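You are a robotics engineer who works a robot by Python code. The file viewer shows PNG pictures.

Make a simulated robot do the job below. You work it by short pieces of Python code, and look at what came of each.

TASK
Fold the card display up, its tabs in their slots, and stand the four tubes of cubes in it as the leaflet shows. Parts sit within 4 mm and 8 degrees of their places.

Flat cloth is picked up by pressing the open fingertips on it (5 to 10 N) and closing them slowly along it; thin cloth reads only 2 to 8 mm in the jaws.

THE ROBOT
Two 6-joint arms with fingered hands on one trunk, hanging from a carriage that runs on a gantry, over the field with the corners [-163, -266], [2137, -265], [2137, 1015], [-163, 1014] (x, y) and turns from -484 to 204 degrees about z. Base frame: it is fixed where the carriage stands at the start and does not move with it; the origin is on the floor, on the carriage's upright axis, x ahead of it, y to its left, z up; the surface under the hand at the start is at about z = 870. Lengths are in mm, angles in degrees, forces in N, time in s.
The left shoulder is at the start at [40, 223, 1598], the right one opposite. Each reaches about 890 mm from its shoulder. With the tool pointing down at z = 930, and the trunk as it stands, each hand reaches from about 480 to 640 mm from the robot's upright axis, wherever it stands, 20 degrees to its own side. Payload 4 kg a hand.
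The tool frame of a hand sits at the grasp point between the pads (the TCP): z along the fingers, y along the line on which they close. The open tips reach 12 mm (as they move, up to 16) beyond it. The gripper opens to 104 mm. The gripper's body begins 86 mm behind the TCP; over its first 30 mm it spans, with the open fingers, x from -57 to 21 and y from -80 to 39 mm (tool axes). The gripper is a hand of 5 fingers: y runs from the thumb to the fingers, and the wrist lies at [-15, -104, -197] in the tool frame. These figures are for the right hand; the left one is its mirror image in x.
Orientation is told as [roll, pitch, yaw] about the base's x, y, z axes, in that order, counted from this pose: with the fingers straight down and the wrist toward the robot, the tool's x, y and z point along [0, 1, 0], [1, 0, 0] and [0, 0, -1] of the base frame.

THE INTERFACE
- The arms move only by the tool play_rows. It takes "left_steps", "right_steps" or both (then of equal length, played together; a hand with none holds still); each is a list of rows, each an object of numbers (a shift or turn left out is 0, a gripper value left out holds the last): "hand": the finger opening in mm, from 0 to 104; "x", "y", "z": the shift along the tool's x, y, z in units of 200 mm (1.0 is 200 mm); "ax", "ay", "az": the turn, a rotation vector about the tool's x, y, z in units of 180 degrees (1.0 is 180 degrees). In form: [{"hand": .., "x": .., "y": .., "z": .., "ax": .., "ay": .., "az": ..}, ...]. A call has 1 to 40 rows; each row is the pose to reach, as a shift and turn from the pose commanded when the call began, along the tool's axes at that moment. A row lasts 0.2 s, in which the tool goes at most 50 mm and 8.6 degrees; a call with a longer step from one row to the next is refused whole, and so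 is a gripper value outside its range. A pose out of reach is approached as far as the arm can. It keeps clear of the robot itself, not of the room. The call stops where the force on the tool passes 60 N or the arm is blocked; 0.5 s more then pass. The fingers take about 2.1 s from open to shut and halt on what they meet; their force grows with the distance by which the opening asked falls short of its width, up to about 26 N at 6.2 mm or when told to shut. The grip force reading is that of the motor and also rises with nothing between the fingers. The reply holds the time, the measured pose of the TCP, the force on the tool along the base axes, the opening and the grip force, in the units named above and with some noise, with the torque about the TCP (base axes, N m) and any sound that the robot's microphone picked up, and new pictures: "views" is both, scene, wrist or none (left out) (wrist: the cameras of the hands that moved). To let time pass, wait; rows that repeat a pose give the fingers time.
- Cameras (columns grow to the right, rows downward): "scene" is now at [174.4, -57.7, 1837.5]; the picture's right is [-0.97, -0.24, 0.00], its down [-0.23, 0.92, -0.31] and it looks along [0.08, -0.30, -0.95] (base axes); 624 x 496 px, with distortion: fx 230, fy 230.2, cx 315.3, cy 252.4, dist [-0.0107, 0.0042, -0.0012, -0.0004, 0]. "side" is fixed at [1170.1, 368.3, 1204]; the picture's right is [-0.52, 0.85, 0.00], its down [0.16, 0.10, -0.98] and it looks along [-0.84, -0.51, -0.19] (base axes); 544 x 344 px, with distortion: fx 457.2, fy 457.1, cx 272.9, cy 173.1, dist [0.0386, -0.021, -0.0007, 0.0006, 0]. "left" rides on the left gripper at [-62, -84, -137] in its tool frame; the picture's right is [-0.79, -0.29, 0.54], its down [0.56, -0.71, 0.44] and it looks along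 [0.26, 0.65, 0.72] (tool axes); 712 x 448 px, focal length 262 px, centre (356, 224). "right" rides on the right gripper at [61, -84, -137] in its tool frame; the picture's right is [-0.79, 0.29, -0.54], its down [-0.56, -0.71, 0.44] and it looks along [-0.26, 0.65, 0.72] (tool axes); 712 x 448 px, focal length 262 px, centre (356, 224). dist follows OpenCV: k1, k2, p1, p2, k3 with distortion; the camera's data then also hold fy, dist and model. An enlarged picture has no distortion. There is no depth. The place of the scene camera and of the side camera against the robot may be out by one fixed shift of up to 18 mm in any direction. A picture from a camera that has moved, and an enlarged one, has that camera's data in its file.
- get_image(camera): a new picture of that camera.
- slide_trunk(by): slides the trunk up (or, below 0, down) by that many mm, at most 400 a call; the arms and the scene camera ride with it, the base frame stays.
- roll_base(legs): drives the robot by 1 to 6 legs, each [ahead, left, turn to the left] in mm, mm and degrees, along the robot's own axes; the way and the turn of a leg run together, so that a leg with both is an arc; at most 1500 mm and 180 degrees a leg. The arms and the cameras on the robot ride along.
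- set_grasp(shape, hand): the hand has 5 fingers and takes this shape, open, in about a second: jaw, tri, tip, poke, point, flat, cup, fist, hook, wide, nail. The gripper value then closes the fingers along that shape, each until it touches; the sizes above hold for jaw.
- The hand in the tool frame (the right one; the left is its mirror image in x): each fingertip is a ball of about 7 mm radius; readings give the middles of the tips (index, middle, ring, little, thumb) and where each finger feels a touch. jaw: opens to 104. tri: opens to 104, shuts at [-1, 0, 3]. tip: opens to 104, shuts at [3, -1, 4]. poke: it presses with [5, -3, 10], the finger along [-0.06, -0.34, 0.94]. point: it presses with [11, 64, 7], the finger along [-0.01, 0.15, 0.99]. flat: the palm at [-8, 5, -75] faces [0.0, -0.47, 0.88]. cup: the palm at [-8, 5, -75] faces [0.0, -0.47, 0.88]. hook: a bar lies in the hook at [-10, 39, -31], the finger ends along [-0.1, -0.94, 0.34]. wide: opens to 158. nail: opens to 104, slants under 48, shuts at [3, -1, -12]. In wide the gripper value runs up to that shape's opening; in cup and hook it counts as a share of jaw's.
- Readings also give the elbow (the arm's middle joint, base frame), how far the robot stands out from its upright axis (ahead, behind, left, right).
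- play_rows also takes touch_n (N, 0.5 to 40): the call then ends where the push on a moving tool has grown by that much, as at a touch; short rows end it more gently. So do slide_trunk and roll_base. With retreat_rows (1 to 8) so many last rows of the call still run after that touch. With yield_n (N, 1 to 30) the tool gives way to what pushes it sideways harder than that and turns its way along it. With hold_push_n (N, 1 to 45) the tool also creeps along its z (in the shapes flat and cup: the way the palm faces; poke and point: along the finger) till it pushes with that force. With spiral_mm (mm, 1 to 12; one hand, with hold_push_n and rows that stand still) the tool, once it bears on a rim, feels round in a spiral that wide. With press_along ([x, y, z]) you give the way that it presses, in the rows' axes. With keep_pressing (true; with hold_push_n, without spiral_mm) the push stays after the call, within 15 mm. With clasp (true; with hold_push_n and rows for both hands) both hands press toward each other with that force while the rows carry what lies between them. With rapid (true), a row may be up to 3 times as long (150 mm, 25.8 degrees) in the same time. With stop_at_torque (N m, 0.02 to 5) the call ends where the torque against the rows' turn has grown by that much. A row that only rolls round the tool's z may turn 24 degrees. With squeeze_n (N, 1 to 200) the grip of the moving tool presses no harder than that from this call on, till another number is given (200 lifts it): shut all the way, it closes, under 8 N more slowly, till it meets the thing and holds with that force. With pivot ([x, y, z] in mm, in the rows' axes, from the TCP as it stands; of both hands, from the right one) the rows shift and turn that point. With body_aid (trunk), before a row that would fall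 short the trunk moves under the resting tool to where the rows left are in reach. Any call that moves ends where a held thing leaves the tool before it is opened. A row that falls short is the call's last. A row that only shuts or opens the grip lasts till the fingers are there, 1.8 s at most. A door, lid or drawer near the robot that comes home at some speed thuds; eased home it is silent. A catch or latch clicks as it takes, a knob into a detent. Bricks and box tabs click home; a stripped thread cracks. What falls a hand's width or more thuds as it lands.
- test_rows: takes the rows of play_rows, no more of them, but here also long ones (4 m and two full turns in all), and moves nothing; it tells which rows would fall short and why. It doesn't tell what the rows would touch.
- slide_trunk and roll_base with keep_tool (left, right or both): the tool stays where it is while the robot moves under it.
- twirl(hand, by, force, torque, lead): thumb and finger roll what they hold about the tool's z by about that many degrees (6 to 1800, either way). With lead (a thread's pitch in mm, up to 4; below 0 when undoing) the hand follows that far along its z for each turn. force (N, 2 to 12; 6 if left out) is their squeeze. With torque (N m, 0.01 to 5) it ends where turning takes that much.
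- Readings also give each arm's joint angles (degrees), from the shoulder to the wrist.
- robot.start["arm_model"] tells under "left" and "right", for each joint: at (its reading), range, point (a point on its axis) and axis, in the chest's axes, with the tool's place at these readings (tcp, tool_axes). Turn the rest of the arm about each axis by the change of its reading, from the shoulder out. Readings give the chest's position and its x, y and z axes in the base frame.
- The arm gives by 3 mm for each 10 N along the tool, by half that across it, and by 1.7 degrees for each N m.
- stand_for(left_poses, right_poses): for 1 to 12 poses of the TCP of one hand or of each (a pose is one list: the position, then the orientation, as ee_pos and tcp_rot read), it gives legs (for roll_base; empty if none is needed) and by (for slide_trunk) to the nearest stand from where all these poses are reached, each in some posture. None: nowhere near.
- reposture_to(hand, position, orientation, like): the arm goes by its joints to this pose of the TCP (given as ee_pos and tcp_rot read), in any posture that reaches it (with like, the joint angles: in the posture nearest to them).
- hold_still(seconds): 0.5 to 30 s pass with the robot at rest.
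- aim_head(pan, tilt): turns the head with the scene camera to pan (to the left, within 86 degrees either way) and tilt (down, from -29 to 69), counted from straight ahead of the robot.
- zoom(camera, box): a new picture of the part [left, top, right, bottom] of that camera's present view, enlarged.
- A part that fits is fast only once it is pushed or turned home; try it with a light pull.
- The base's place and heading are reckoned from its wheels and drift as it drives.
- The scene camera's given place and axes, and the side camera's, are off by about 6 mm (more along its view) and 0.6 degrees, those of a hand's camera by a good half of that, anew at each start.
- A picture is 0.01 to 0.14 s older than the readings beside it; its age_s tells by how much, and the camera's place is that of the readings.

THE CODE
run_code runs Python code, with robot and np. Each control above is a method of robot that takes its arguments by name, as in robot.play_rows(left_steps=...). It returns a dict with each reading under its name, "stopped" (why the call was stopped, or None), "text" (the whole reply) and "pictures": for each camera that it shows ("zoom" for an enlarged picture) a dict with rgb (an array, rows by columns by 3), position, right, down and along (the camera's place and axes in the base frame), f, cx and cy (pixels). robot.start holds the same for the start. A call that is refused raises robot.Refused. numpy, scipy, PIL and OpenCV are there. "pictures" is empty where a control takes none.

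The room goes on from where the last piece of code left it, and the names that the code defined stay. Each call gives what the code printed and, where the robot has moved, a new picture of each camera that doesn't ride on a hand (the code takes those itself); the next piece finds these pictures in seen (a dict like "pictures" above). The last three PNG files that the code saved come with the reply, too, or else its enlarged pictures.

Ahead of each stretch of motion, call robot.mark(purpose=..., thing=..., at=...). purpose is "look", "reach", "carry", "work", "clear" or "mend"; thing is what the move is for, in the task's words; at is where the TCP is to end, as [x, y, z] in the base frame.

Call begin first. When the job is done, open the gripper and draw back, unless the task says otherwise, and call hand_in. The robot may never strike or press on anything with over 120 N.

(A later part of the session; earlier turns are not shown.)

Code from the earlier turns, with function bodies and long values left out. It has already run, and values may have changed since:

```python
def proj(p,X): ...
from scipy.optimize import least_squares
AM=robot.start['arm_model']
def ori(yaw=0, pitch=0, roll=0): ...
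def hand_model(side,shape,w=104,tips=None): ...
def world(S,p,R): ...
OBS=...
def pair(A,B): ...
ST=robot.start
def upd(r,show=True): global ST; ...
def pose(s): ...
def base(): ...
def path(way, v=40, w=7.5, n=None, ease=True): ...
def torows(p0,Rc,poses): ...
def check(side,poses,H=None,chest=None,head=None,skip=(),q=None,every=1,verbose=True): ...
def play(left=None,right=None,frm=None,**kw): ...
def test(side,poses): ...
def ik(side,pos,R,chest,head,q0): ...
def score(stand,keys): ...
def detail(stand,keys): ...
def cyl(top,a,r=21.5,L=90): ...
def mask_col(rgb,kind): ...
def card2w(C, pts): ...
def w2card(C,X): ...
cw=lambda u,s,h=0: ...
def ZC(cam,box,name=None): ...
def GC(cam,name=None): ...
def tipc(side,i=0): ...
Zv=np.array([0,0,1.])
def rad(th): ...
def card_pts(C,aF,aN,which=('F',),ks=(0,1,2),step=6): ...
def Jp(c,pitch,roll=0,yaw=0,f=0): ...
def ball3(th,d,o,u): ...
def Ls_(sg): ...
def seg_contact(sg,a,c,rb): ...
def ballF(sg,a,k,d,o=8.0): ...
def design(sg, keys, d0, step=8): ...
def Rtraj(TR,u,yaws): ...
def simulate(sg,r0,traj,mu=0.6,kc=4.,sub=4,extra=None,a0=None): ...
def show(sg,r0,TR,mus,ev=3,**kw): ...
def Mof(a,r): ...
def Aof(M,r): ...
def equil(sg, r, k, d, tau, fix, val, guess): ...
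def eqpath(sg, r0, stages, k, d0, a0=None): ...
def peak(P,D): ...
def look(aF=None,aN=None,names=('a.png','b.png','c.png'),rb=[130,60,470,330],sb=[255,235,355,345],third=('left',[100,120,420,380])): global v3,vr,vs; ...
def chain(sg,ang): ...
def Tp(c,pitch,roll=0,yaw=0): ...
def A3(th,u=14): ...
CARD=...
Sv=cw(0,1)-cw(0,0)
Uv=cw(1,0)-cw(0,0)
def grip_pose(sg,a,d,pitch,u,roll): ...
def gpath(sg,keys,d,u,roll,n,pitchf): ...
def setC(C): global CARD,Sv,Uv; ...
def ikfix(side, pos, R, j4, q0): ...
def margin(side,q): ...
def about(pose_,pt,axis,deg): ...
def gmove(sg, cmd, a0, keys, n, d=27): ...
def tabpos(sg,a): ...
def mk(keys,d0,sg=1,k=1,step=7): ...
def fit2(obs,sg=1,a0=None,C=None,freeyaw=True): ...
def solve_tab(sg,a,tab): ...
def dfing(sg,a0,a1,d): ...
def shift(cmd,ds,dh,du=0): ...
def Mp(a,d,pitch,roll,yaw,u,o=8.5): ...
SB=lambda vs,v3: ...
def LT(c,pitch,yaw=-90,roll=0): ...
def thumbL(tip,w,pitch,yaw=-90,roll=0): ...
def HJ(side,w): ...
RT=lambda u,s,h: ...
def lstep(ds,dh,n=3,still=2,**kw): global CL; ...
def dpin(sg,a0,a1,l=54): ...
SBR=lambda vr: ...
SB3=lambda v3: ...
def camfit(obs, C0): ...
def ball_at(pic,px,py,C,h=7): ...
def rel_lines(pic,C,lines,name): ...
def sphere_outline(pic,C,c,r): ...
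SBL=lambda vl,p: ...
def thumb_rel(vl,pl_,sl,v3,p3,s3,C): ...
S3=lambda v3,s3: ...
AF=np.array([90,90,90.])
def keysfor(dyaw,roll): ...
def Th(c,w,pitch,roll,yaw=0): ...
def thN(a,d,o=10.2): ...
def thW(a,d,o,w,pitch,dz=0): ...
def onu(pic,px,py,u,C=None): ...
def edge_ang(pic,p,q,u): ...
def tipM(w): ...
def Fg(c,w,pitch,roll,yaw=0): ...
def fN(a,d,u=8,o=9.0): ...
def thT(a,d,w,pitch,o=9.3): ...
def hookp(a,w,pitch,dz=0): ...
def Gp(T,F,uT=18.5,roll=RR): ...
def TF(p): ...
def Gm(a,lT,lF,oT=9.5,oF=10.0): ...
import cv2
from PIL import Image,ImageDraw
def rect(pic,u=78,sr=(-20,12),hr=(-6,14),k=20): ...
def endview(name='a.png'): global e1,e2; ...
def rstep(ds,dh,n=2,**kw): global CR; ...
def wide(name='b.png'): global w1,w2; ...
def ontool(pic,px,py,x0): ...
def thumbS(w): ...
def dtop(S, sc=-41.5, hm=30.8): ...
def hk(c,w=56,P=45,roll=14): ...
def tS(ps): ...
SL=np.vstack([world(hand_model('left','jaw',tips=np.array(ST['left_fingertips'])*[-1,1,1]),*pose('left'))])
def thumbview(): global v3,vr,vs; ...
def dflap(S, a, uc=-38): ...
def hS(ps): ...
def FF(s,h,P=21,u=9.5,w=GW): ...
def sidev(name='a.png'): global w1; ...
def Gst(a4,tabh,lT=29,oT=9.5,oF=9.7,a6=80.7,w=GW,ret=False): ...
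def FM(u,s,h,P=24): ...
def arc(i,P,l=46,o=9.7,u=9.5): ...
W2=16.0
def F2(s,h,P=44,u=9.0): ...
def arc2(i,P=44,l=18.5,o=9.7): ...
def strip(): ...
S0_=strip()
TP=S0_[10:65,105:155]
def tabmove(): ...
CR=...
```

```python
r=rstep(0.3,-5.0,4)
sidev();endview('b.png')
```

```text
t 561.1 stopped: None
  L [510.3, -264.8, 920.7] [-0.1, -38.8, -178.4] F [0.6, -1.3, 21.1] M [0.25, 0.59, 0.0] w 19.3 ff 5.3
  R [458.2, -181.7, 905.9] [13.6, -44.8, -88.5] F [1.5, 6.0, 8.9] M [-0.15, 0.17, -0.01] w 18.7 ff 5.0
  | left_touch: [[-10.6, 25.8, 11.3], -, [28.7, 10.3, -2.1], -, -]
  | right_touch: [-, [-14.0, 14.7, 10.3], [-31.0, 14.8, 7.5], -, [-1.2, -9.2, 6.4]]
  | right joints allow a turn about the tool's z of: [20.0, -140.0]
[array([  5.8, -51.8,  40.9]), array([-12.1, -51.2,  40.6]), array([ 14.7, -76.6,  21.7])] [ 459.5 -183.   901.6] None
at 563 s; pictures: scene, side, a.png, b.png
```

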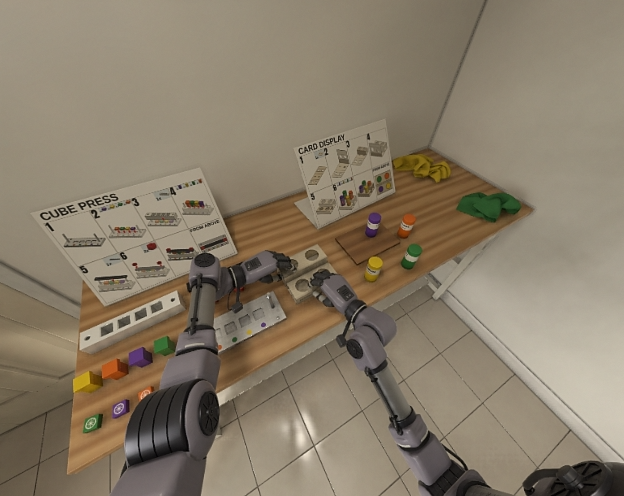

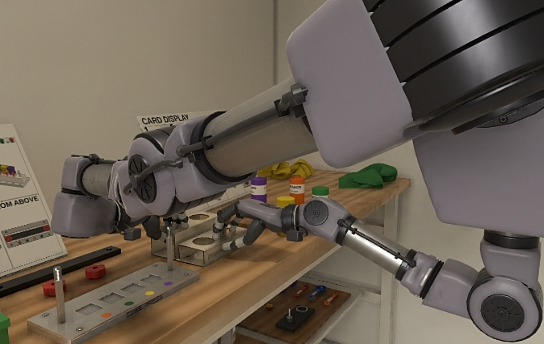

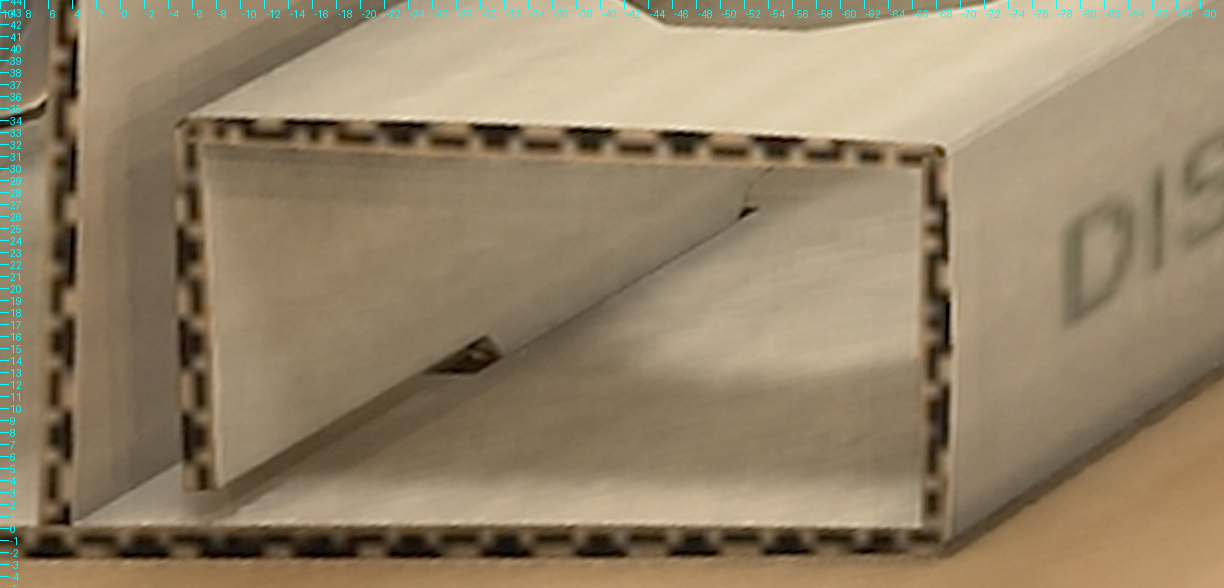

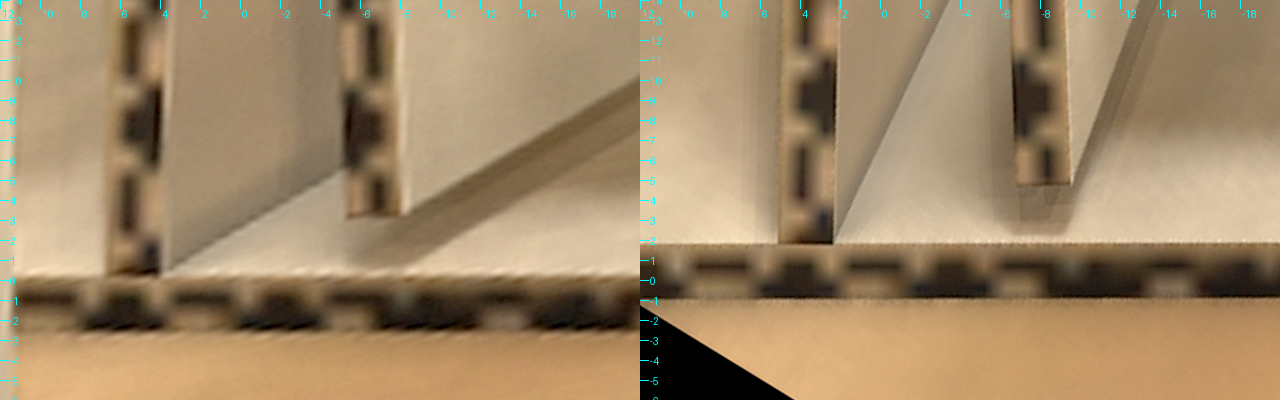

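```python
z1=ZC('side',[186,248,198,258]);z2=ZC('left',[400,270,460,325]);z3=ZC('left',[412,280,442,312])
for z,n in ((z1,'a.png'),(z2,'b.png'),(z3,'c.png')):
    im=z['rgb'].astype(float);im=np.clip((im/np.percentile(im,99))**.7*255,0,255).astype(np.uint8);Image.fromarray(im).resize((im.shape[1]*3//2,im.shape[0]*3//2)).save(n)
print(w2card(CARD,z2['position']))
```

```text
[214.6 -46.6 101.9]
at 565 s; pictures: a.png, b.png, c.png
```

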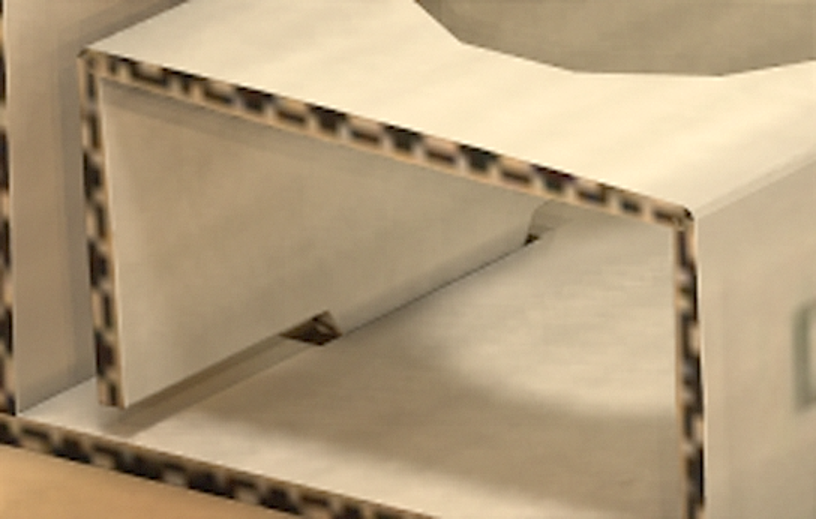

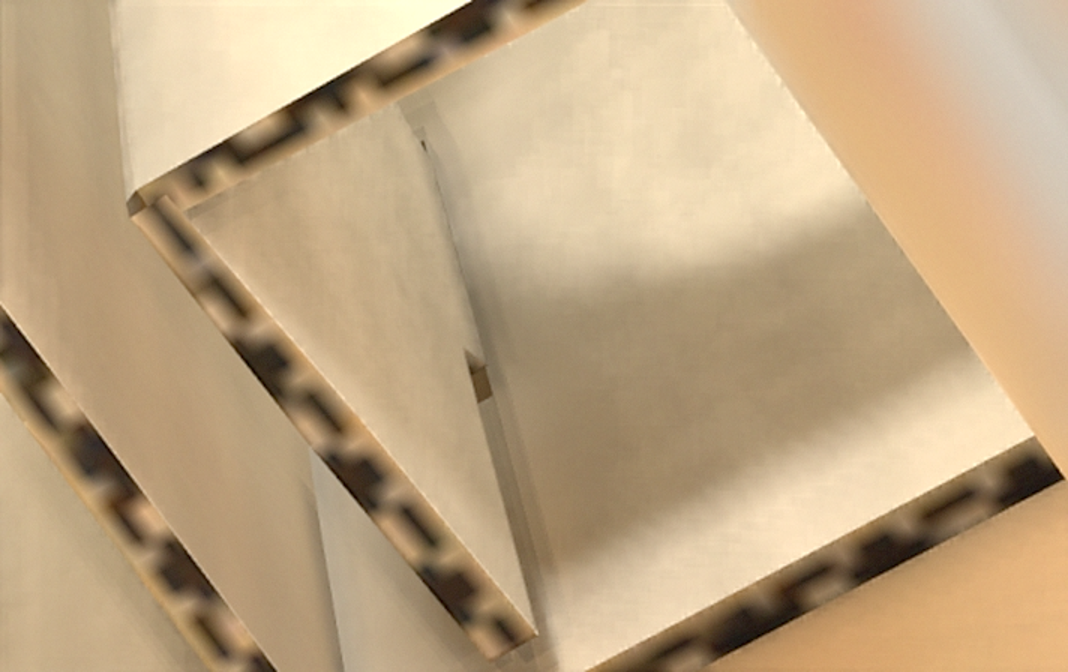

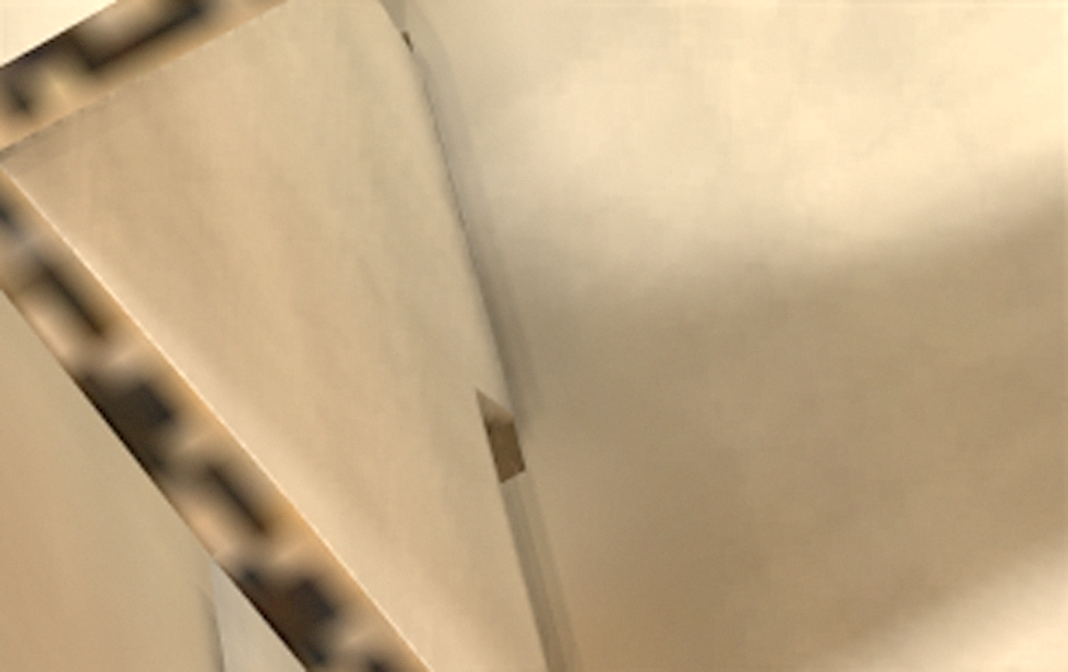

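```python
S0_=strip();TP=S0_[10:65,62:112]
def tabmove():
    m=cv2.matchTemplate(strip(),TP,cv2.TM_CCOEFF_NORMED);y,x=np.unravel_index(m.argmax(),m.shape);return float((62-x)/10),float((10-y)/10),round(float(m.max()),2)
print(tabmove())
for i,(ds,dh,n) in enumerate([(-0.2,4.2,4),(0.1,0.5,1),(0.1,0.4,1),(0.1,0.3,1),(0.1,0.3,1),(0.1,0.3,1)]):
    C0=CR;ps=[shift(C0,ds*t,dh*t) for t in np.r_[np.linspace(0,1,n+1)[1:],1]]
    r=upd(robot.play_rows(right_steps=torows(*C0[:2],ps)),False);CR=ps[-1]
    tm=tabmove();print(i,tm,r['right_ft_force'],r['right_gripper_width'],r['right_finger_force'],r['stopped'],'click' in r['text'])
    if abs(tm[0])>0.25 or abs(tm[1])>0.25 or tm[2]<.8 or 'click' in r['text'] or r['stopped']: break
sidev();endview('b.png')
```

```text
(0.0, 0.0, 1.0)
0 (0.0, 0.0, 1.0) [-1.8, 4.1, 2.8] 18.5 4.7 None False
1 (0.0, 0.0, 1.0) [-2.4, 2.2, 1.9] 18.5 4.2 None False
2 (0.0, 0.0, 0.99) [-1.5, 2.3, 0.6] 18.4 4.5 None False
3 (0.1, 0.0, 0.99) [-1.4, 3.6, 1.9] 17.8 5.2 None False
4 (0.1, 0.0, 0.99) [0.0, 3.7, 3.2] 17.8 4.9 None False
5 (0.8, -1.5, 0.95) [-0.8, 4.8, 1.4] 17.4 4.8 None True
at 576 s; pictures: scene, side, a.png, b.png
```

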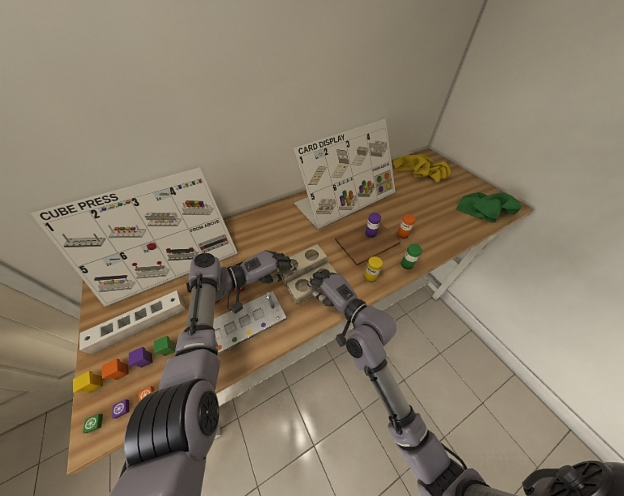

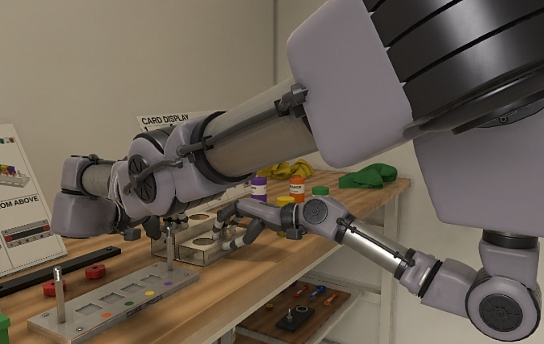

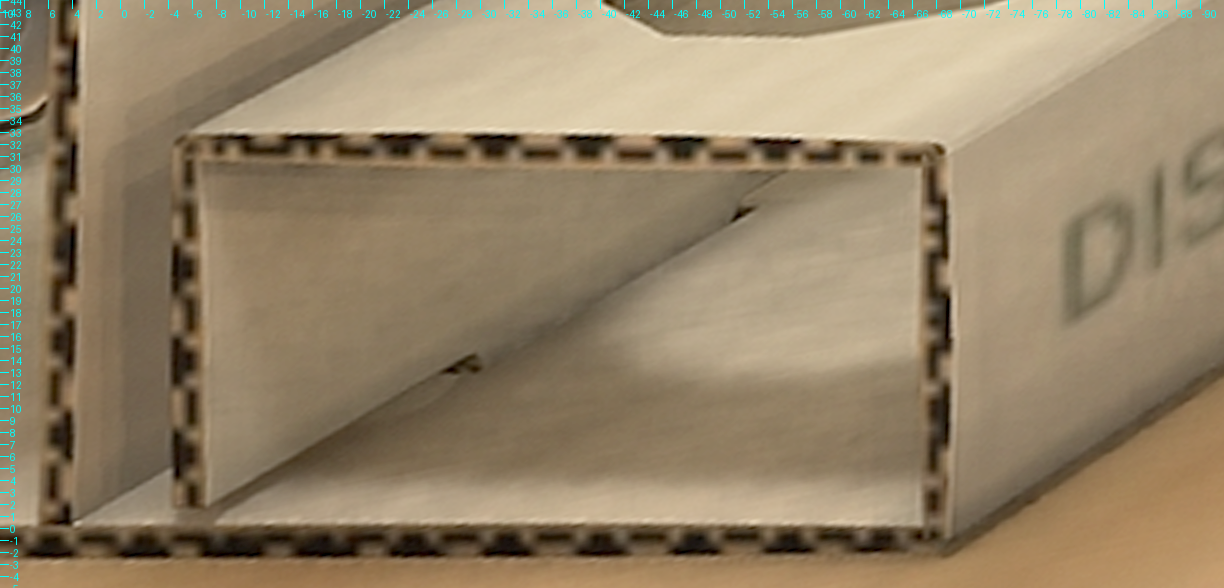

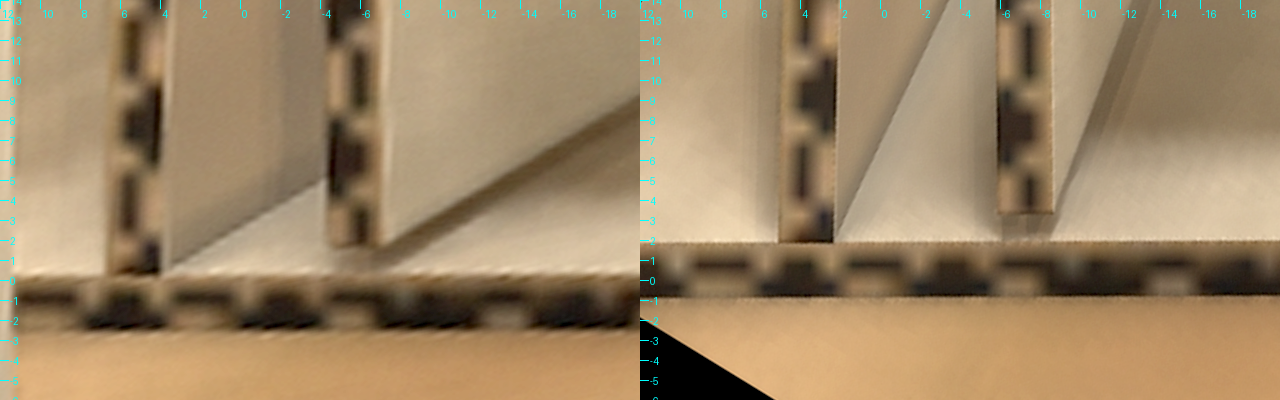

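```python
print([l for l in r['text'].split('\n') if 'heard' in l])
AN=np.array([90.,90,90])
way=[CR[:2]+(W2,),FF(-36,46,38,9.5,40),FF(-19,44.5,30,9.5,60),FF(-17,41.5,29,9.5,60)]
pp=[a[:2]+(60,) for a in path(way,v=8,w=3)]
for a in pp: print([x.round(1) for x in TF(a)])
Ss,q=check('right',pp);t=test('right',pp);print(t[:60],min(pair(S,SL) for S in Ss))
robot.mark(purpose='work',thing='low box of the card display: press its tabs home',at=[float(v) for v in pp[-1][0]])
r=play(right=pp,frm={'right':CR[:2]});CR=pp[-1]
print([tipc('right',i).round(1) for i in range(5)])
if r['stopped'] is None:
    r=rstep(0,-9,5)
sidev();endview('b.png')
```

```text
['heard: click, click']
[array([ 17.3, -91.7,   7. ]), array([ -1.2, -33.7,  54.7])]
[array([ 18.5, -91.4,   8.2]), array([ -0.1, -31.4,  53.3])]
[array([ 18.9, -90.9,   9.4]), array([  0.3, -28.9,  51.8])]
[array([ 18.9, -90.2,  10.3]), array([  0.4, -26.4,  50. ])]
[array([ 18.9, -89.1,  10.7]), array([  0.3, -23.6,  47.5])]
[array([ 18.9, -87.3,  10.5]), array([  0.3, -20.2,  44.4])]
[array([ 18.9, -85.9,   8.7]), array([  0.3, -18.3,  41.4])]
right n 7 ikerr 0.0 margin (np.float64(7.9), 'J1', 5) clear (3, 'table', 0) q end [  1.  -2. 118.  13. -53.  -2.]
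every row is in reach
right fingertips at the last pose, as  20.025652253994075
t 579.5 stopped: None
  L [510.5, -265.0, 920.4] [-0.1, -38.9, -178.5] F [2.4, -0.9, 22.1] M [0.24, 0.61, -0.04] w 19.4 ff 5.3
  R [462.9, -195.5, 902.5] [14.3, -29.1, -88.8] F [0.7, 0.8, 0.3] M [-0.01, 0.0, 0.01] w 57.7 ff 0.1
  | left_touch: [[-10.7, 27.0, 13.0], -, [28.8, 9.8, -2.3], -, -]
  | right joints allow a turn about the tool's z of: [10.0, -120.0]
[array([ 27.8, -20.5,  46. ]), array([ 10.3, -17.5,  41.9]), array([ -9.7, -18.2,  41.5]), array([-33.9, -20.8,  46.6]), array([ 19.8, -85.2,   8. ])]
t 581.3 stopped: None
  L [510.5, -265.0, 920.4] [-0.1, -38.9, -178.5] F [2.5, 0.0, 23.0] M [0.23, 0.64, -0.09] w 19.4 ff 5.0
  R [463.0, -195.6, 901.1] [14.0, -29.5, -88.7] F [1.0, 2.5, 13.2] M [0.14, 0.11, 0.04] w 59.3 ff 0.0
  | left_touch: [[-11.6, 27.0, 12.0], -, [29.1, 10.1, -2.5], -, -]
  | right_touch: [-, [-14.1, 37.8, 13.6], [-33.1, 39.3, 7.7], -, [-4.8, -38.0, 10.7]]
  | right joints allow a turn about the tool's z of: [20.0, -120.0]
[array([ 10. , -18. ,  41.5]), array([ -9. , -17.1,  39.6]), array([ 20.9, -83.8,   7.8])] [ 462.1 -195.5  893.4] None
at 583 s; pictures: scene, side, a.png, b.png
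```

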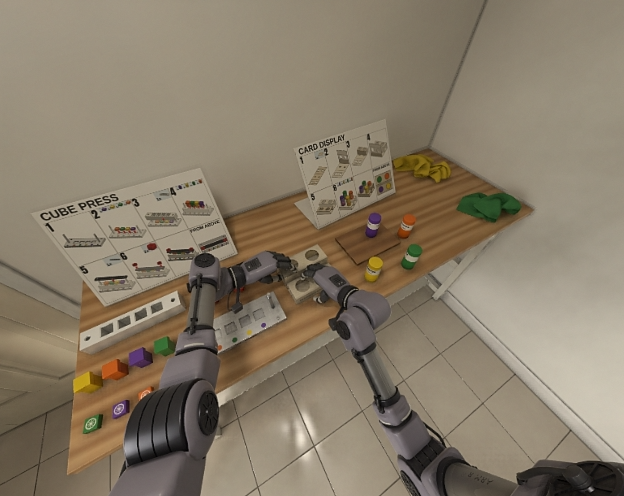

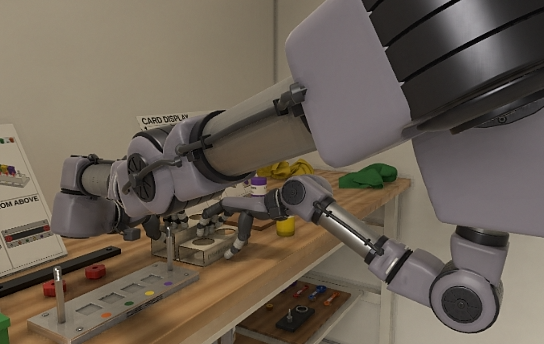

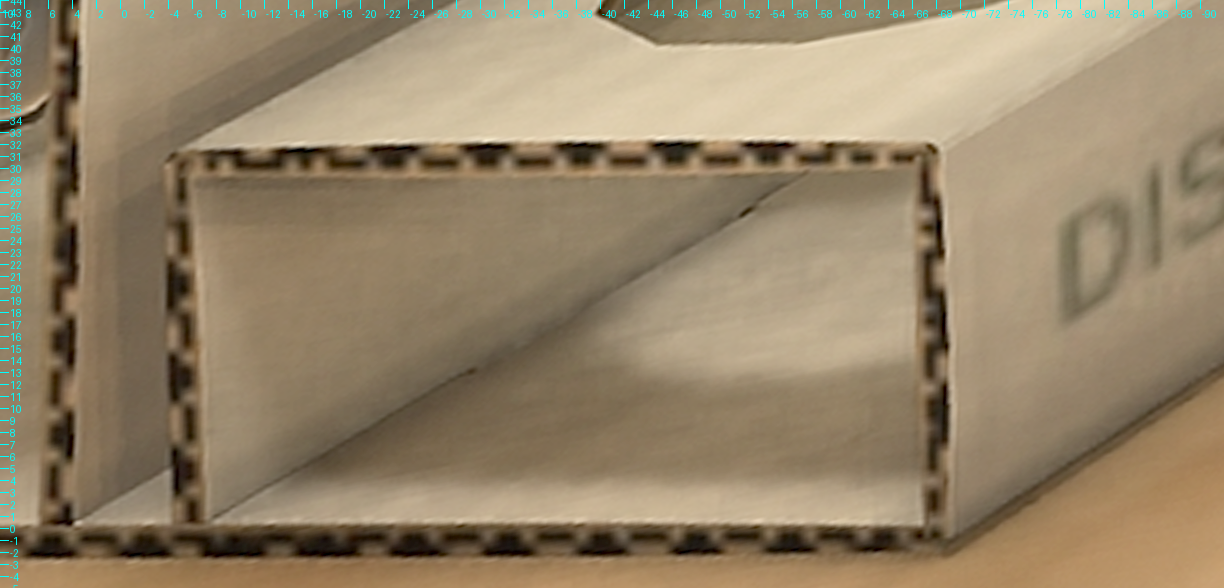

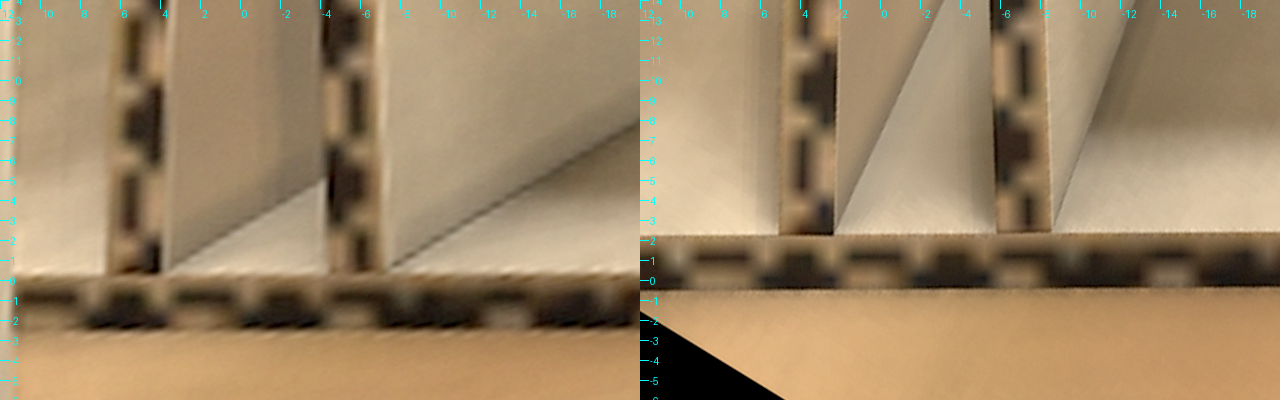

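```python
z=ZC('scene',[295,118,405,228],'a.png')
z=ZC('scene',[330,165,400,220],'b.png')
z=ZC('scene',[345,200,435,290],'c.png')
```

```text
at 586 s; pictures: a.png, b.png, c.png
```

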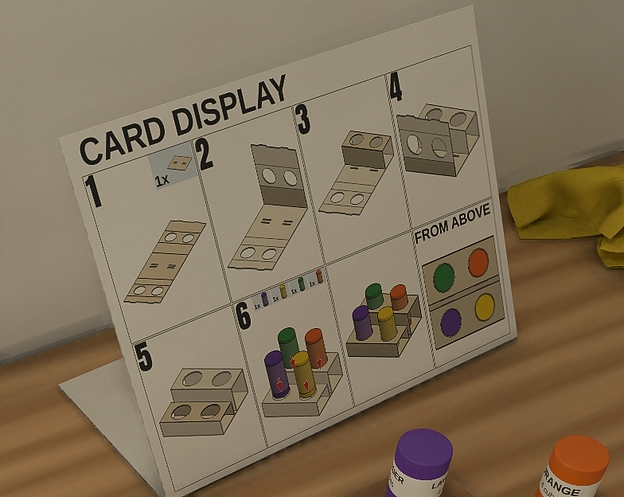

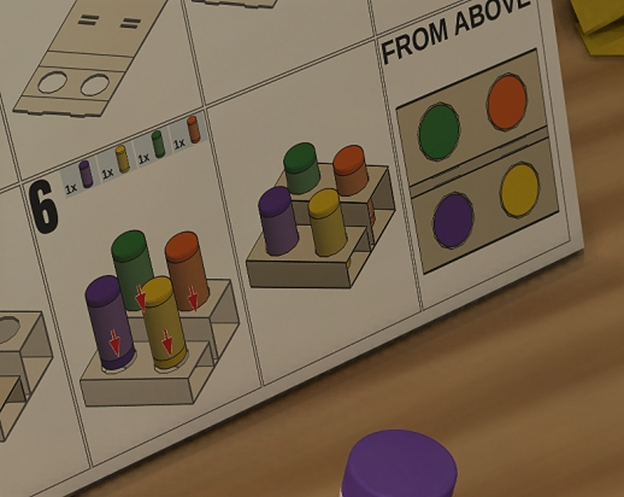

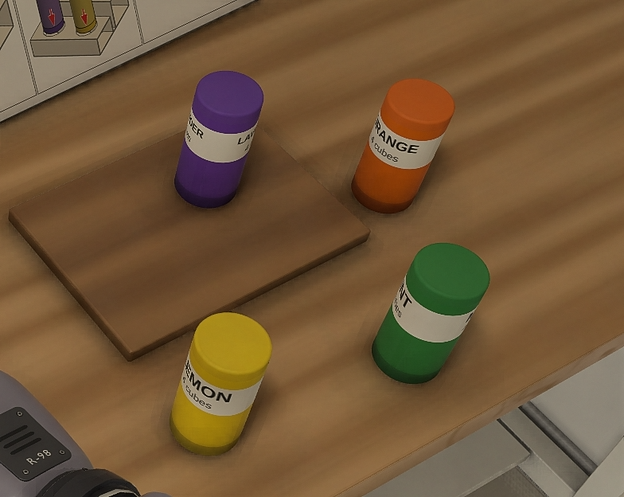

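```python
def tubefit(pic,kind,x0,zb,r=21.5,L=89,free=False,show=None):
    # fit an upright cylinder's outline to the colour mask's hull
    m=mask_col(pic['rgb'],kind).astype(np.uint8);m=cv2.morphologyEx(m,cv2.MORPH_OPEN,np.ones((3,3),np.uint8))
    g=np.zeros_like(m);cv2.fillConvexPoly(g,cv2.convexHull(proj(pic,np.vstack(cyl([x0[0],x0[1],zb+L+8],[0,0,1],r+9,L+12))).astype(np.int32)),1);m&=g
    ys,xs=np.nonzero(m);h=cv2.convexHull(np.c_[xs,ys].astype(np.float32))[:,0]
    an=np.radians(np.arange(0,360,10));D=np.c_[np.cos(an),np.sin(an)];sup=(h@D.T).max(0)+.5
    k=np.linalg.norm(np.r_[x0[:2],zb+45]-pic['position'])/pic['f']
    def f(x):
        rr,LL=(x[2],x[3]) if free else (r,L)
        return ((proj(pic,np.vstack(cyl([x[0],x[1],zb+LL],[0,0,1],rr,LL)))@D.T).max(0)-sup)*k
    s=least_squares(f,np.r_[x0[:2],r,L] if free else np.array(x0[:2],float),loss='soft_l1',f_scale=.5)
    return s.x,float(np.sqrt(np.mean(s.fun**2)))
TB={'purple':[146,-301,882],'orange':[32,-245,870],'green':[117,-130,870],'yellow':[265,-143,870]}
def tubezoom(k,cam='scene',hw=17):
    c=proj(GC(cam),np.array(TB[k])+[0,0,45])[0];hw=hw if cam=='scene' else 30
    return ZC(cam,[int(c[0]-hw),int(c[1]-hw),int(c[0]+hw),int(c[1]+hw)])
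ims=[]
for k in TB:
    z=tubezoom(k);x,e=tubefit(z,k,TB[k],TB[k][2],free=True);x2,e2=tubefit(z,k,TB[k],TB[k][2]);print(k,x.round(1),round(e,2),x2.round(1),round(e2,2))
    I=Image.fromarray(z['rgb']);d=ImageDraw.Draw(I)
    for c in cyl([x[0],x[1],TB[k][2]+x[3]],[0,0,1],x[2],x[3]): d.line([tuple(a) for a in proj(z,c)],fill=(0,255,255))
    ims.append(np.array(I)[:,130:500])
Image.fromarray(np.hstack(ims)).save('a.png')
HOL={'green':(38,37),'orange':(-38,37),'purple':(38,-37),'yellow':(-38,-37)}
def bestyaw(stand,p,yaws=(-45,-30,-15,0,15,30,45),P=0,roll=0):
    o=[min(score(stand,{'right':[(np.array(p)+[0,0,dz],ori(y,P,roll)) for dz in (0,75)]})) for y in yaws];i=int(np.argmax(o));return yaws[i],round(o[i])
pts=[np.r_[TB[k][:2],TB[k][2]+76] for k in TB]+[cw(*HOL[k],76) for k in HOL]
for st in ([450,300,1450,-90],[500,280,1450,-90],[450,250,1500,-90],[500,250,1400,-90],[550,250,1450,-90],[500,320,1350,-90],[560,280,1350,-90]):
    print(st,[bestyaw(st,p,(-30,0,30)) for p in pts])
```

```text
purple [ 146.2 -298.7   20.3   87.2] 0.64 [ 146.5 -298.8] 1.86
orange [  29.6 -242.9   21.1   82.8] 0.24 [  31.3 -242.2] 2.64
green [ 118.7 -126.5   20.9   86.1] 0.19 [ 119.7 -126.1] 1.42
yellow [ 260.9 -148.6   21.3   86. ] 0.12 [ 261.9 -148. ] 0.9
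[450, 300, 1450, -90] [(30, 24), (30, 38), (30, 24), (30, 1), (30, -21), (30, -13), (30, -32), (30, -21)]
[500, 280, 1450, -90] [(30, 30), (30, 45), (30, 25), (30, 14), (30, -18), (30, -8), (30, -28), (30, -15)]
[450, 250, 1500, -90] [(30, 23), (30, 38), (30, 24), (30, 1), (30, -25), (30, -16), (30, -34), (30, -23)]
[500, 250, 1400, -90] [(30, 30), (30, 45), (-30, 12), (30, 9), (30, -25), (30, -13), (30, -37), (30, -22)]
[550, 250, 1450, -90] [(30, 37), (0, 47), (30, 26), (30, 16), (30, -15), (30, -3), (30, -24), (30, -8)]
[500, 320, 1350, -90] [(0, 25), (0, 36), (30, 21), (30, 12), (30, -14), (30, -4), (30, -27), (30, -14)]
[560, 280, 1350, -90] [(0, 29), (0, 45), (-30, 13), (30, 10), (30, -13), (30, 1), (30, -23), (30, -5)]
at 590 s; pictures: a.png
```

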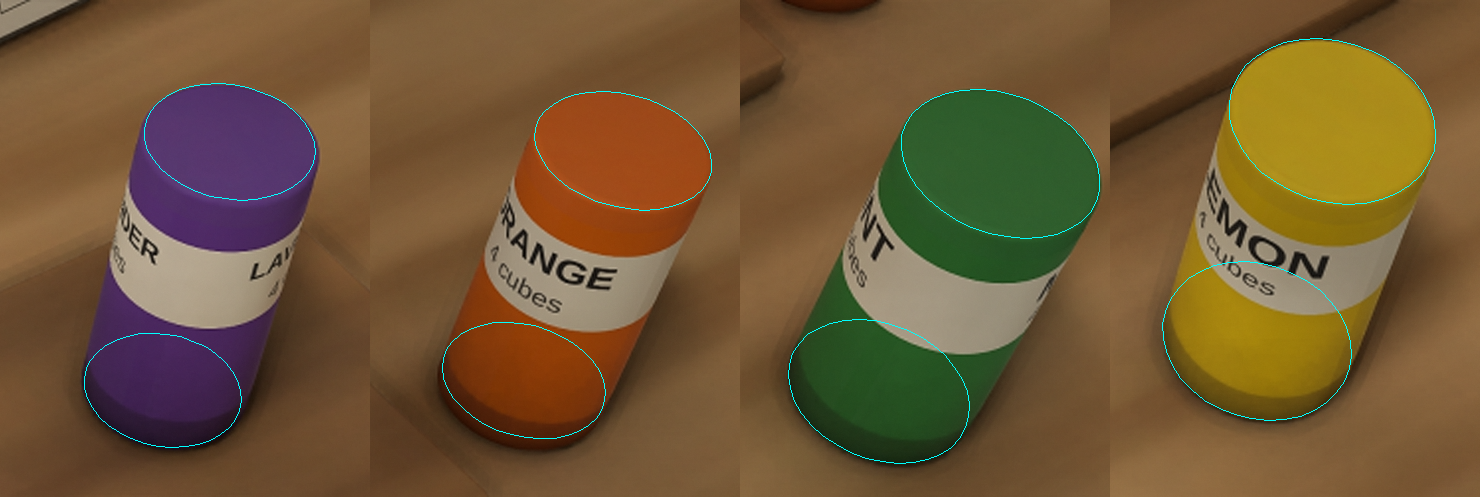

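```python
TB={'purple':[146.3,-298.7,882],'orange':[30,-242.7,870],'green':[119,-126.4,870],'yellow':[261,-148.5,870]}
pts=[np.r_[TB[k][:2],TB[k][2]+74] for k in TB]+[cw(*HOL[k],74) for k in HOL]
c0,h0=base();print(c0,h0)
for st in ([665,358,1250,-89],[665,358,1400,-89],[665,300,1400,-89],[620,280,1420,-90],[620,300,1420,-100],[600,280,1450,-80],[560,280,1450,-75],[500,280,1450,-70],[450,290,1450,-65]):
    print(st,[bestyaw(st,p,(0,30,60,90)) for p in pts])
```

```text
[ 664.7  359.1 1250.2] -89.1
[665, 358, 1250, -89] [(0, 29), (0, 28), (30, 47), (30, 29), (30, 13), (0, 16), (30, 3), (0, 7)]
[665, 358, 1400, -89] [(0, 16), (0, -10), (30, 51), (30, 38), (60, 20), (60, 24), (60, 14), (30, 19)]
[665, 300, 1400, -89] [(0, 41), (0, 27), (60, 37), (60, 38), (60, 15), (30, 19), (60, 12), (30, 19)]
[620, 280, 1420, -90] [(0, 39), (0, 41), (60, 43), (60, 31), (90, 7), (60, 17), (60, 3), (60, 15)]
[620, 300, 1420, -100] [(0, 29), (0, 20), (30, 39), (30, 23), (60, 0), (60, 10), (90, -1), (60, 5)]
[600, 280, 1450, -80] [(0, 49), (0, 45), (90, 35), (90, 34), (60, 15), (60, 26), (60, 12), (60, 27)]
[560, 280, 1450, -75] [(30, 49), (30, 30), (90, -5), (90, 30), (60, 14), (60, 26), (60, 11), (60, 26)]
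[500, 280, 1450, -70] [(60, 51), (90, 24), (90, -47), (90, 22), (90, 16), (60, 23), (90, 12), (60, 22)]
[450, 290, 1450, -65] [(60, 44), (90, 35), (90, -32), (90, 19), (90, 17), (60, 22), (90, 11), (90, 20)]
at 590 s; pictures: none, as the robot has not moved
```

```python
for Zc in (1250,1300,1340):
    st=[c0[0],c0[1],Zc,h0]
    for yw in (15,30,45):
        print(Zc,yw,[bestyaw(st,p,(yw,))[1] for p in pts],'roll8',[bestyaw(st,p,(yw,),0,8)[1] for p in pts],'p8',[bestyaw(st,p,(yw,),8,0)[1] for p in pts])
st=[c0[0],c0[1],1330,h0]
detail(st,{'right':[(p+[0,0,dz],ori(30,0,0)) for p in pts for dz in (0,75)]})
print(ST['left_joint angles'],ST['left_elbow'])
```

```text
1250 15 [27, 11, 35, 24, 9, 15, 3, 6] roll8 [19, -44, 47, 28, 14, 15, 5, 8] p8 [34, 22, 6, 21, 8, 20, 2, 14]
1250 30 [16, -46, 47, 29, 13, 14, 3, 6] roll8 [-26, -60, 37, 30, 12, 13, 3, 7] p8 [24, -37, 33, 26, 14, 20, 9, 15]
1250 45 [-30, -64, 32, 26, 10, 11, 1, 5] roll8 [-35, -80, 19, 20, 9, 10, 1, 5] p8 [-33, -60, 44, 34, 16, 18, 8, 15]
1300 15 [25, -4, 39, 27, 8, 19, 2, 14] roll8 [11, -40, 48, 30, 12, 21, 7, 14] p8 [34, 12, 11, 23, 6, 18, 2, 17]
1300 30 [7, -50, 49, 31, 13, 20, 7, 12] roll8 [-21, -62, 40, 34, 17, 19, 9, 13] p8 [16, -51, 44, 28, 13, 24, 9, 22]
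1300 45 [-37, -70, 36, 30, 16, 17, 7, 11] roll8 [-40, -78, 23, 24, 15, 15, 6, 10] p8 [-39, -72, 46, 36, 18, 23, 15, 20]
1340 15 [18, -10, 44, 29, 8, 18, 2, 16] roll8 [-11, -44, 51, 33, 12, 22, 7, 20] p8 [28, -14, 34, 26, 6, 17, 2, 16]
1340 30 [-28, -48, 51, 33, 12, 22, 7, 18] roll8 [-33, -56, 42, 36, 16, 24, 12, 18] p8 [3, -60, 51, 31, 12, 23, 9, 23]
1340 45 [-29, -66, 38, 33, 16, 21, 12, 16] roll8 [-49, -82, 26, 27, 19, 20, 11, 14] p8 [-39, -80, 45, 38, 18, 28, 14, 25]
   r [ 146. -299.  956.] e3 [ 65.  30.  20.  45. -69. -64.] m -7.0 wrist [  84. -214. 1154.] elb [ 276.   23. 1253.]
   r [ 146. -299. 1031.] e0 [ 59.  32.  42.  46. -82. -51.] m 15.0 wrist [  81. -216. 1228.] elb [ 263.   48. 1206.]
   r [  30. -243.  944.] e37 [ 58.  40.  24.  54. -74. -72.] m -3.0 wrist [   2. -139. 1146.] elb [ 229.   51. 1270.]
   r [  30. -243. 1019.] e25 [ 78.  40.   5.  43. -75. -78.] m -22.0 wrist [ -15. -153. 1218.] elb [ 219.   64. 1251.]
   r [ 119. -126.  944.] e0 [  5.  59.  87.  80. -63. -36.] m 52.0 wrist [  54.  -43. 1141.] elb [ 147.  265. 1158.]
   r [ 119. -126. 1019.] e0 [  4.  70.  94.  88. -62. -29.] m 50.0 wrist [  54.  -43. 1216.] elb [ 119.  272. 1217.]
   r [ 261. -148.  944.] e0 [  7.  41. 105.  55. -73. -19.] m 39.0 wrist [ 196.  -66. 1141.] elb [ 218.  248. 1076.]
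   r [ 261. -148. 1019.] e0 [ 11.  48. 111.  61. -78. -11.] m 33.0 wrist [ 196.  -66. 1216.] elb [ 186.  239. 1112.]
   r [ 484. -286.  947.] e0 [ 34.  -4.  80.  13. -81. -26.] m 12.0 wrist [ 419. -203. 1144.] elb [ 469.  100. 1061.]
   r [ 484. -286. 1022.] e0 [ 39.  -4.  87.  13. -92. -23.] m 14.0 wrist [ 419. -203. 1219.] elb [ 471.   78. 1081.]
   r [ 408. -288.  947.] e0 [ 34.   6.  79.  24. -81. -28.] m 23.0 wrist [ 343. -205. 1144.] elb [ 408.   97. 1065.]
   r [ 408. -288. 1022.] e0 [ 39.   7.  86.  24. -91. -24.] m 24.0 wrist [ 343. -205. 1219.] elb [ 405.   77. 1083.]
   r [ 482. -212.  947.] e0 [ 22.  -5. 100.  12. -89. -25.] m 7.0 wrist [ 417. -129. 1144.] elb [ 474.  159. 1024.]
   r [ 482. -212. 1022.] e0 [  28.   -5.  106.   12. -100.  -22.] m 8.0 wrist [ 417. -129. 1219.] elb [ 478.  128. 1042.]
   r [ 406. -214.  947.] e0 [ 22.   9.  99.  25. -87. -23.] m 21.0 wrist [ 341. -131. 1144.] elb [ 393.  161. 1025.]
   r [ 406. -214. 1022.] e0 [ 28.  10. 106.  27. -98. -19.] m 17.0 wrist [ 341. -131. 1219.] elb [ 387.  131. 1043.]
[62.5, -17.7, 0.0, 21.1, 68.6, -72.1, -90.8] [787.8, 18.1, 1125.8]
at 590 s; pictures: none, as the robot has not moved
```

```python
p,R=pose('left')
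def lp(du,ds,dh,w,dP=0): return (p+Uv*du+Sv*ds+Zv*dh,R,w)
seq=[lp(0,0,3,55),lp(1,0,6,55),lp(3,0,9,55),lp(8,0,12,55)]
pl=seq+[a[:2]+(55,) for a in path([seq[-1],lp(35,0,24,55),lp(75,-2,70,55),lp(120,-5,115,55)],v=22)]
for off in (0,-12):
    Ss,q=check('left',[(a[0]+Zv*off,a[1],a[2]) for a in pl[3:]])
print(test('left',pl)[:300])
CP_=card_pts(CARD,AF,AN,('F','N'))
for a in pl[3:7]:
    print([round(pair(world(hand_model('left','jaw',55),a[0]+Zv*off,a[1]),CP_),1) for off in (0,-12)])
print({k:round(float((f(Ss[-1][:,:3])-Ss[-1][:,3]).min())) for k,f in OBS.items()})
print(q)
```

```text
left n 10 ikerr 0.1 margin (np.float64(5.0), 'J1', 0) clear (23, 'plate', 1) q end [ 49.  -9.  71.  69. -94. -60.]
left n 10 ikerr 0.1 margin (np.float64(2.8), 'J2', 0) clear (13, 'plate', 1) q end [ 48.  -9.  70.  69. -93. -62.]
left hand would fall short: row 6, 7, 8, 9, 10, 11, 12, 13 (row 6: joint 3 at its end (1 is at the shoulder); short by 17.0 mm and 0.0 degrees; another posture of the arm reaches the last pose; with body_aid the robot looks for a place from which the rows are in reach)
left fingertips at the last po
[15.3, 4.5]
[19.6, 7.7]
[28.2, 16.2]
[41.7, 29.9]
{'table': 122, 'wall': 357, 'leafCard': 352, 'leafCube': 221, 'post1': 74, 'post2': 87, 'plate': 107, 'bar': 160, 'knobs': 114, 'blocks': 124, 'board': 355, 'purple': 433, 'orange': 547, 'green': 477, 'yellow': 334}
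[ 48.1  -9.1   0.   69.8  68.8 -93.1 -61.7]
at 592 s; pictures: scene, side
```

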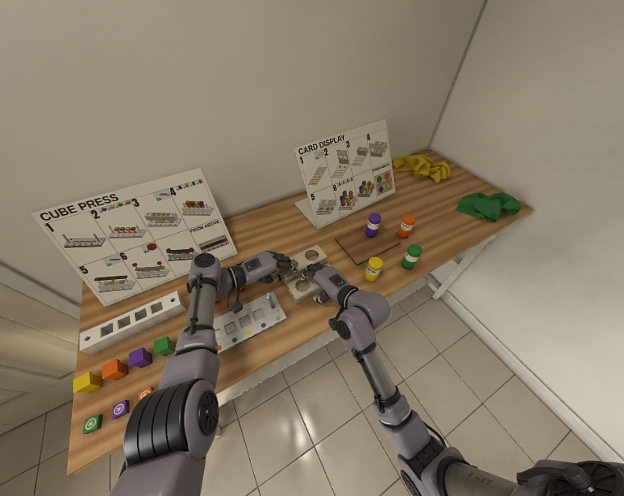

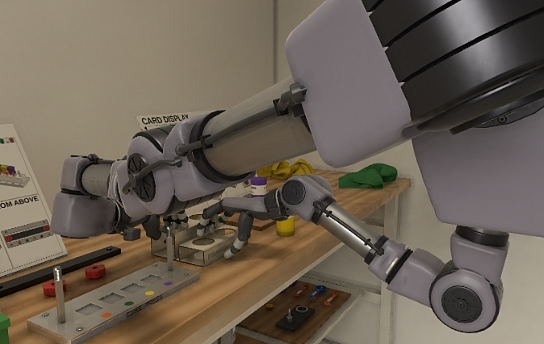

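```python
print(test('left',pl))
print(ST['left_joint angles'],AM['left']['range'])
def tryL(way,seq):
    pl=seq+[a[:2]+(55,) for a in path([seq[-1]]+way,v=18)]
    t=test('left',pl);print(t.split('\n')[0][:230]);return pl
seq=[lp(0,0,3,55),lp(1,0,6,55),lp(3,0,9,55),lp(8,0,12,55)]
tryL([],seq) if False else print(test('left',seq).split('\n')[0])
pa=tryL([lp(30,-6,24,55),lp(60,-15,70,55),lp(110,-25,120,55)],seq)
pb=tryL([lp(25,0,18,55),lp(50,0,30,55),lp(120,-5,115,55)],seq)
pc=tryL([lp(20,-8,24,55),lp(30,-25,70,55),lp(60,-60,130,55)],seq)
for a in pl:
    q,e,PP=ik('left',a[0]-Zv*12,a[1],*base(),ST['left_joint angles']);print(q.round(),round(e,1))
```

```text
left hand would fall short: row 6, 7, 8, 9, 10, 11, 12, 13 (row 6: joint 3 at its end (1 is at the shoulder); short by 17.0 mm and 0.0 degrees; another posture of the arm reaches the last pose; with body_aid the robot looks for a place from which the rows are in reach)
left fingertips at the last pose, as now bent (base frame): [[603.0, -245.0, 1038.0], [614.0, -263.0, 1032.0], [616.0, -280.0, 1033.0], [626.0, -297.0, 1042.0], [635.0, -251.0, 1018.0]]
[62.5, -17.7, 0.0, 21.1, 68.6, -72.1, -90.8] [[-66.0, 170.0], [-23.0, 147.0], [0.0, 0.0], [2.0, 144.0], [-164.0, 164.0], [-115.0, 115.0], [-172.0, 172.0]]
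every row is in reach
left hand would fall short: row 6, 7, 8, 9, 10, 11, 12, 13, 14 (row 6: joint 3 at its end (1 is at the shoulder); short by 18.0 mm and 0.0 degrees; another posture of the arm reaches the last pose; with body_aid the robot looks fo
left hand would fall short: row 6, 7, 8, 9, 10, 11, 12, 13, 14 (row 6: joint 3 at its end (1 is at the shoulder); short by 14.0 mm and 0.0 degrees; another posture of the arm reaches the last pose; with body_aid the robot looks fo
left hand would fall short: row 5, 6, 7, 8, 9, 10, 11, 12, 13, 14 (row 5: joint 3 at its end (1 is at the shoulder); short by 3.0 mm and 0.0 degrees; another posture of the arm reaches the last pose; with body_aid the robot looks 
[ 67. -17.   0.  11.  72. -70. -97.] 3.5
[ 57. -18.   0.  30.  66. -74. -87.] 1.9
[ 62. -18.   0.  22.  68. -72. -91.] 0.4
[ 58. -18.   0.  30.  66. -75. -87.] 0.1
[ 56. -17.   0.  36.  65. -77. -84.] 0.1
[ 53. -16.   0.  43.  65. -80. -80.] 0.0
[ 51. -15.   0.  50.  64. -83. -77.] 0.0
[ 49. -14.   0.  55.  64. -85. -73.] 0.2
[ 49. -13.   0.  59.  65. -87. -70.] 0.0
[ 48. -12.   0.  63.  66. -89. -68.] 0.2
[ 48. -11.   0.  66.  67. -91. -65.] 0.0
[ 48. -10.   0.  69.  68. -92. -63.] 0.0
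[ 48.  -9.   0.  70.  69. -93. -62.] 0.0
at 595 s; pictures: scene, side
```

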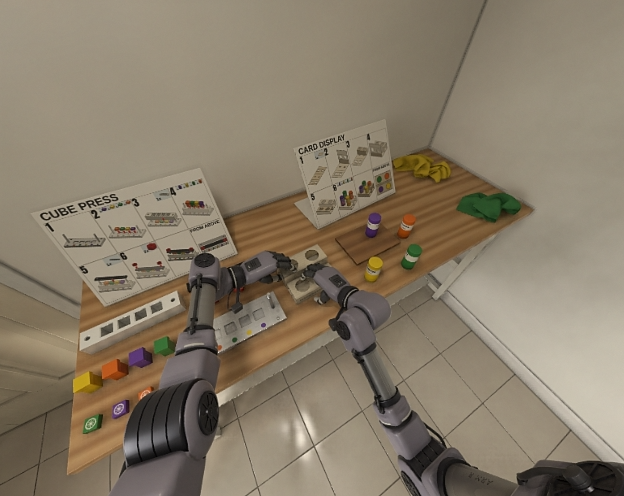

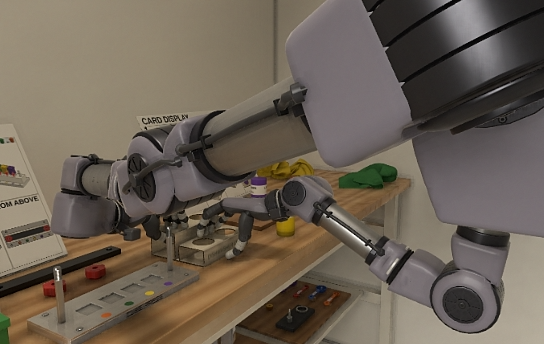

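```python
robot.mark(purpose='clear',thing='card display',at=[float(v) for v in lp(120,-5,115,55)[0]])
r=play(left=seq)
print([tipc('left',i).round(1) for i in range(5)],r['left_joint angles'],r['chest position'])
p,R=pose('left')
for way in ([lp(25,0,14,55),lp(65,-2,58,55),lp(112,-5,105,55)],):
    pl=[a[:2]+(55,) for a in path([lp(0,0,0,55)]+way,v=18)]
    print(test('left',pl).split('\n')[0][:230]);Ss,q=check('left',pl)
vs=ZC('scene',[255,235,345,320],'a.png')
```

```text
t 597.3 stopped: None
  L [518.7, -259.9, 920.0] [-0.2, -37.3, -178.2] F [0.4, 0.2, -1.2] M [0.04, -0.01, 0.0] w 54.6 ff 0.0
  R [462.3, -195.3, 899.8] [13.6, -29.8, -88.5] F [-1.5, 0.0, 12.4] M [0.0, 0.18, 0.01] w 58.3 ff 0.0
  | right_touch: [-, [-14.1, 35.8, 11.3], [-33.3, 37.1, 8.3], -, [-5.8, -38.3, 11.7]]
  | left joints allow a turn about the tool's z of: [0.0, 0.0]
[array([42.9,  2.8, 65.3]), array([43.2, 22.8, 63.8]), array([45.2, 41.4, 68.4]), array([52.9, 61.6, 77.6]), array([99.8, 11.9, 24. ])] [71.2, -17.0, 0.0, 4.4, 72.4, -69.2, -98.5] [664.4, 360.0, 1250.9]
left hand would fall short: row 2, 3, 4, 5, 6, 7, 8, 9, 10 (row 2: joint 3 at its end (1 is at the shoulder); short by 18.0 mm and 0.0 degrees; another posture of the arm reaches the last pose; with body_aid the robot looks for a 
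left n 10 ikerr 79.7 margin (np.float64(-243.4), 'J0', 2) clear (-21, 'post2', 2) q end [ 410.   -5.   47.  251.   88. -262.]
at 597 s; pictures: scene, side, a.png
```

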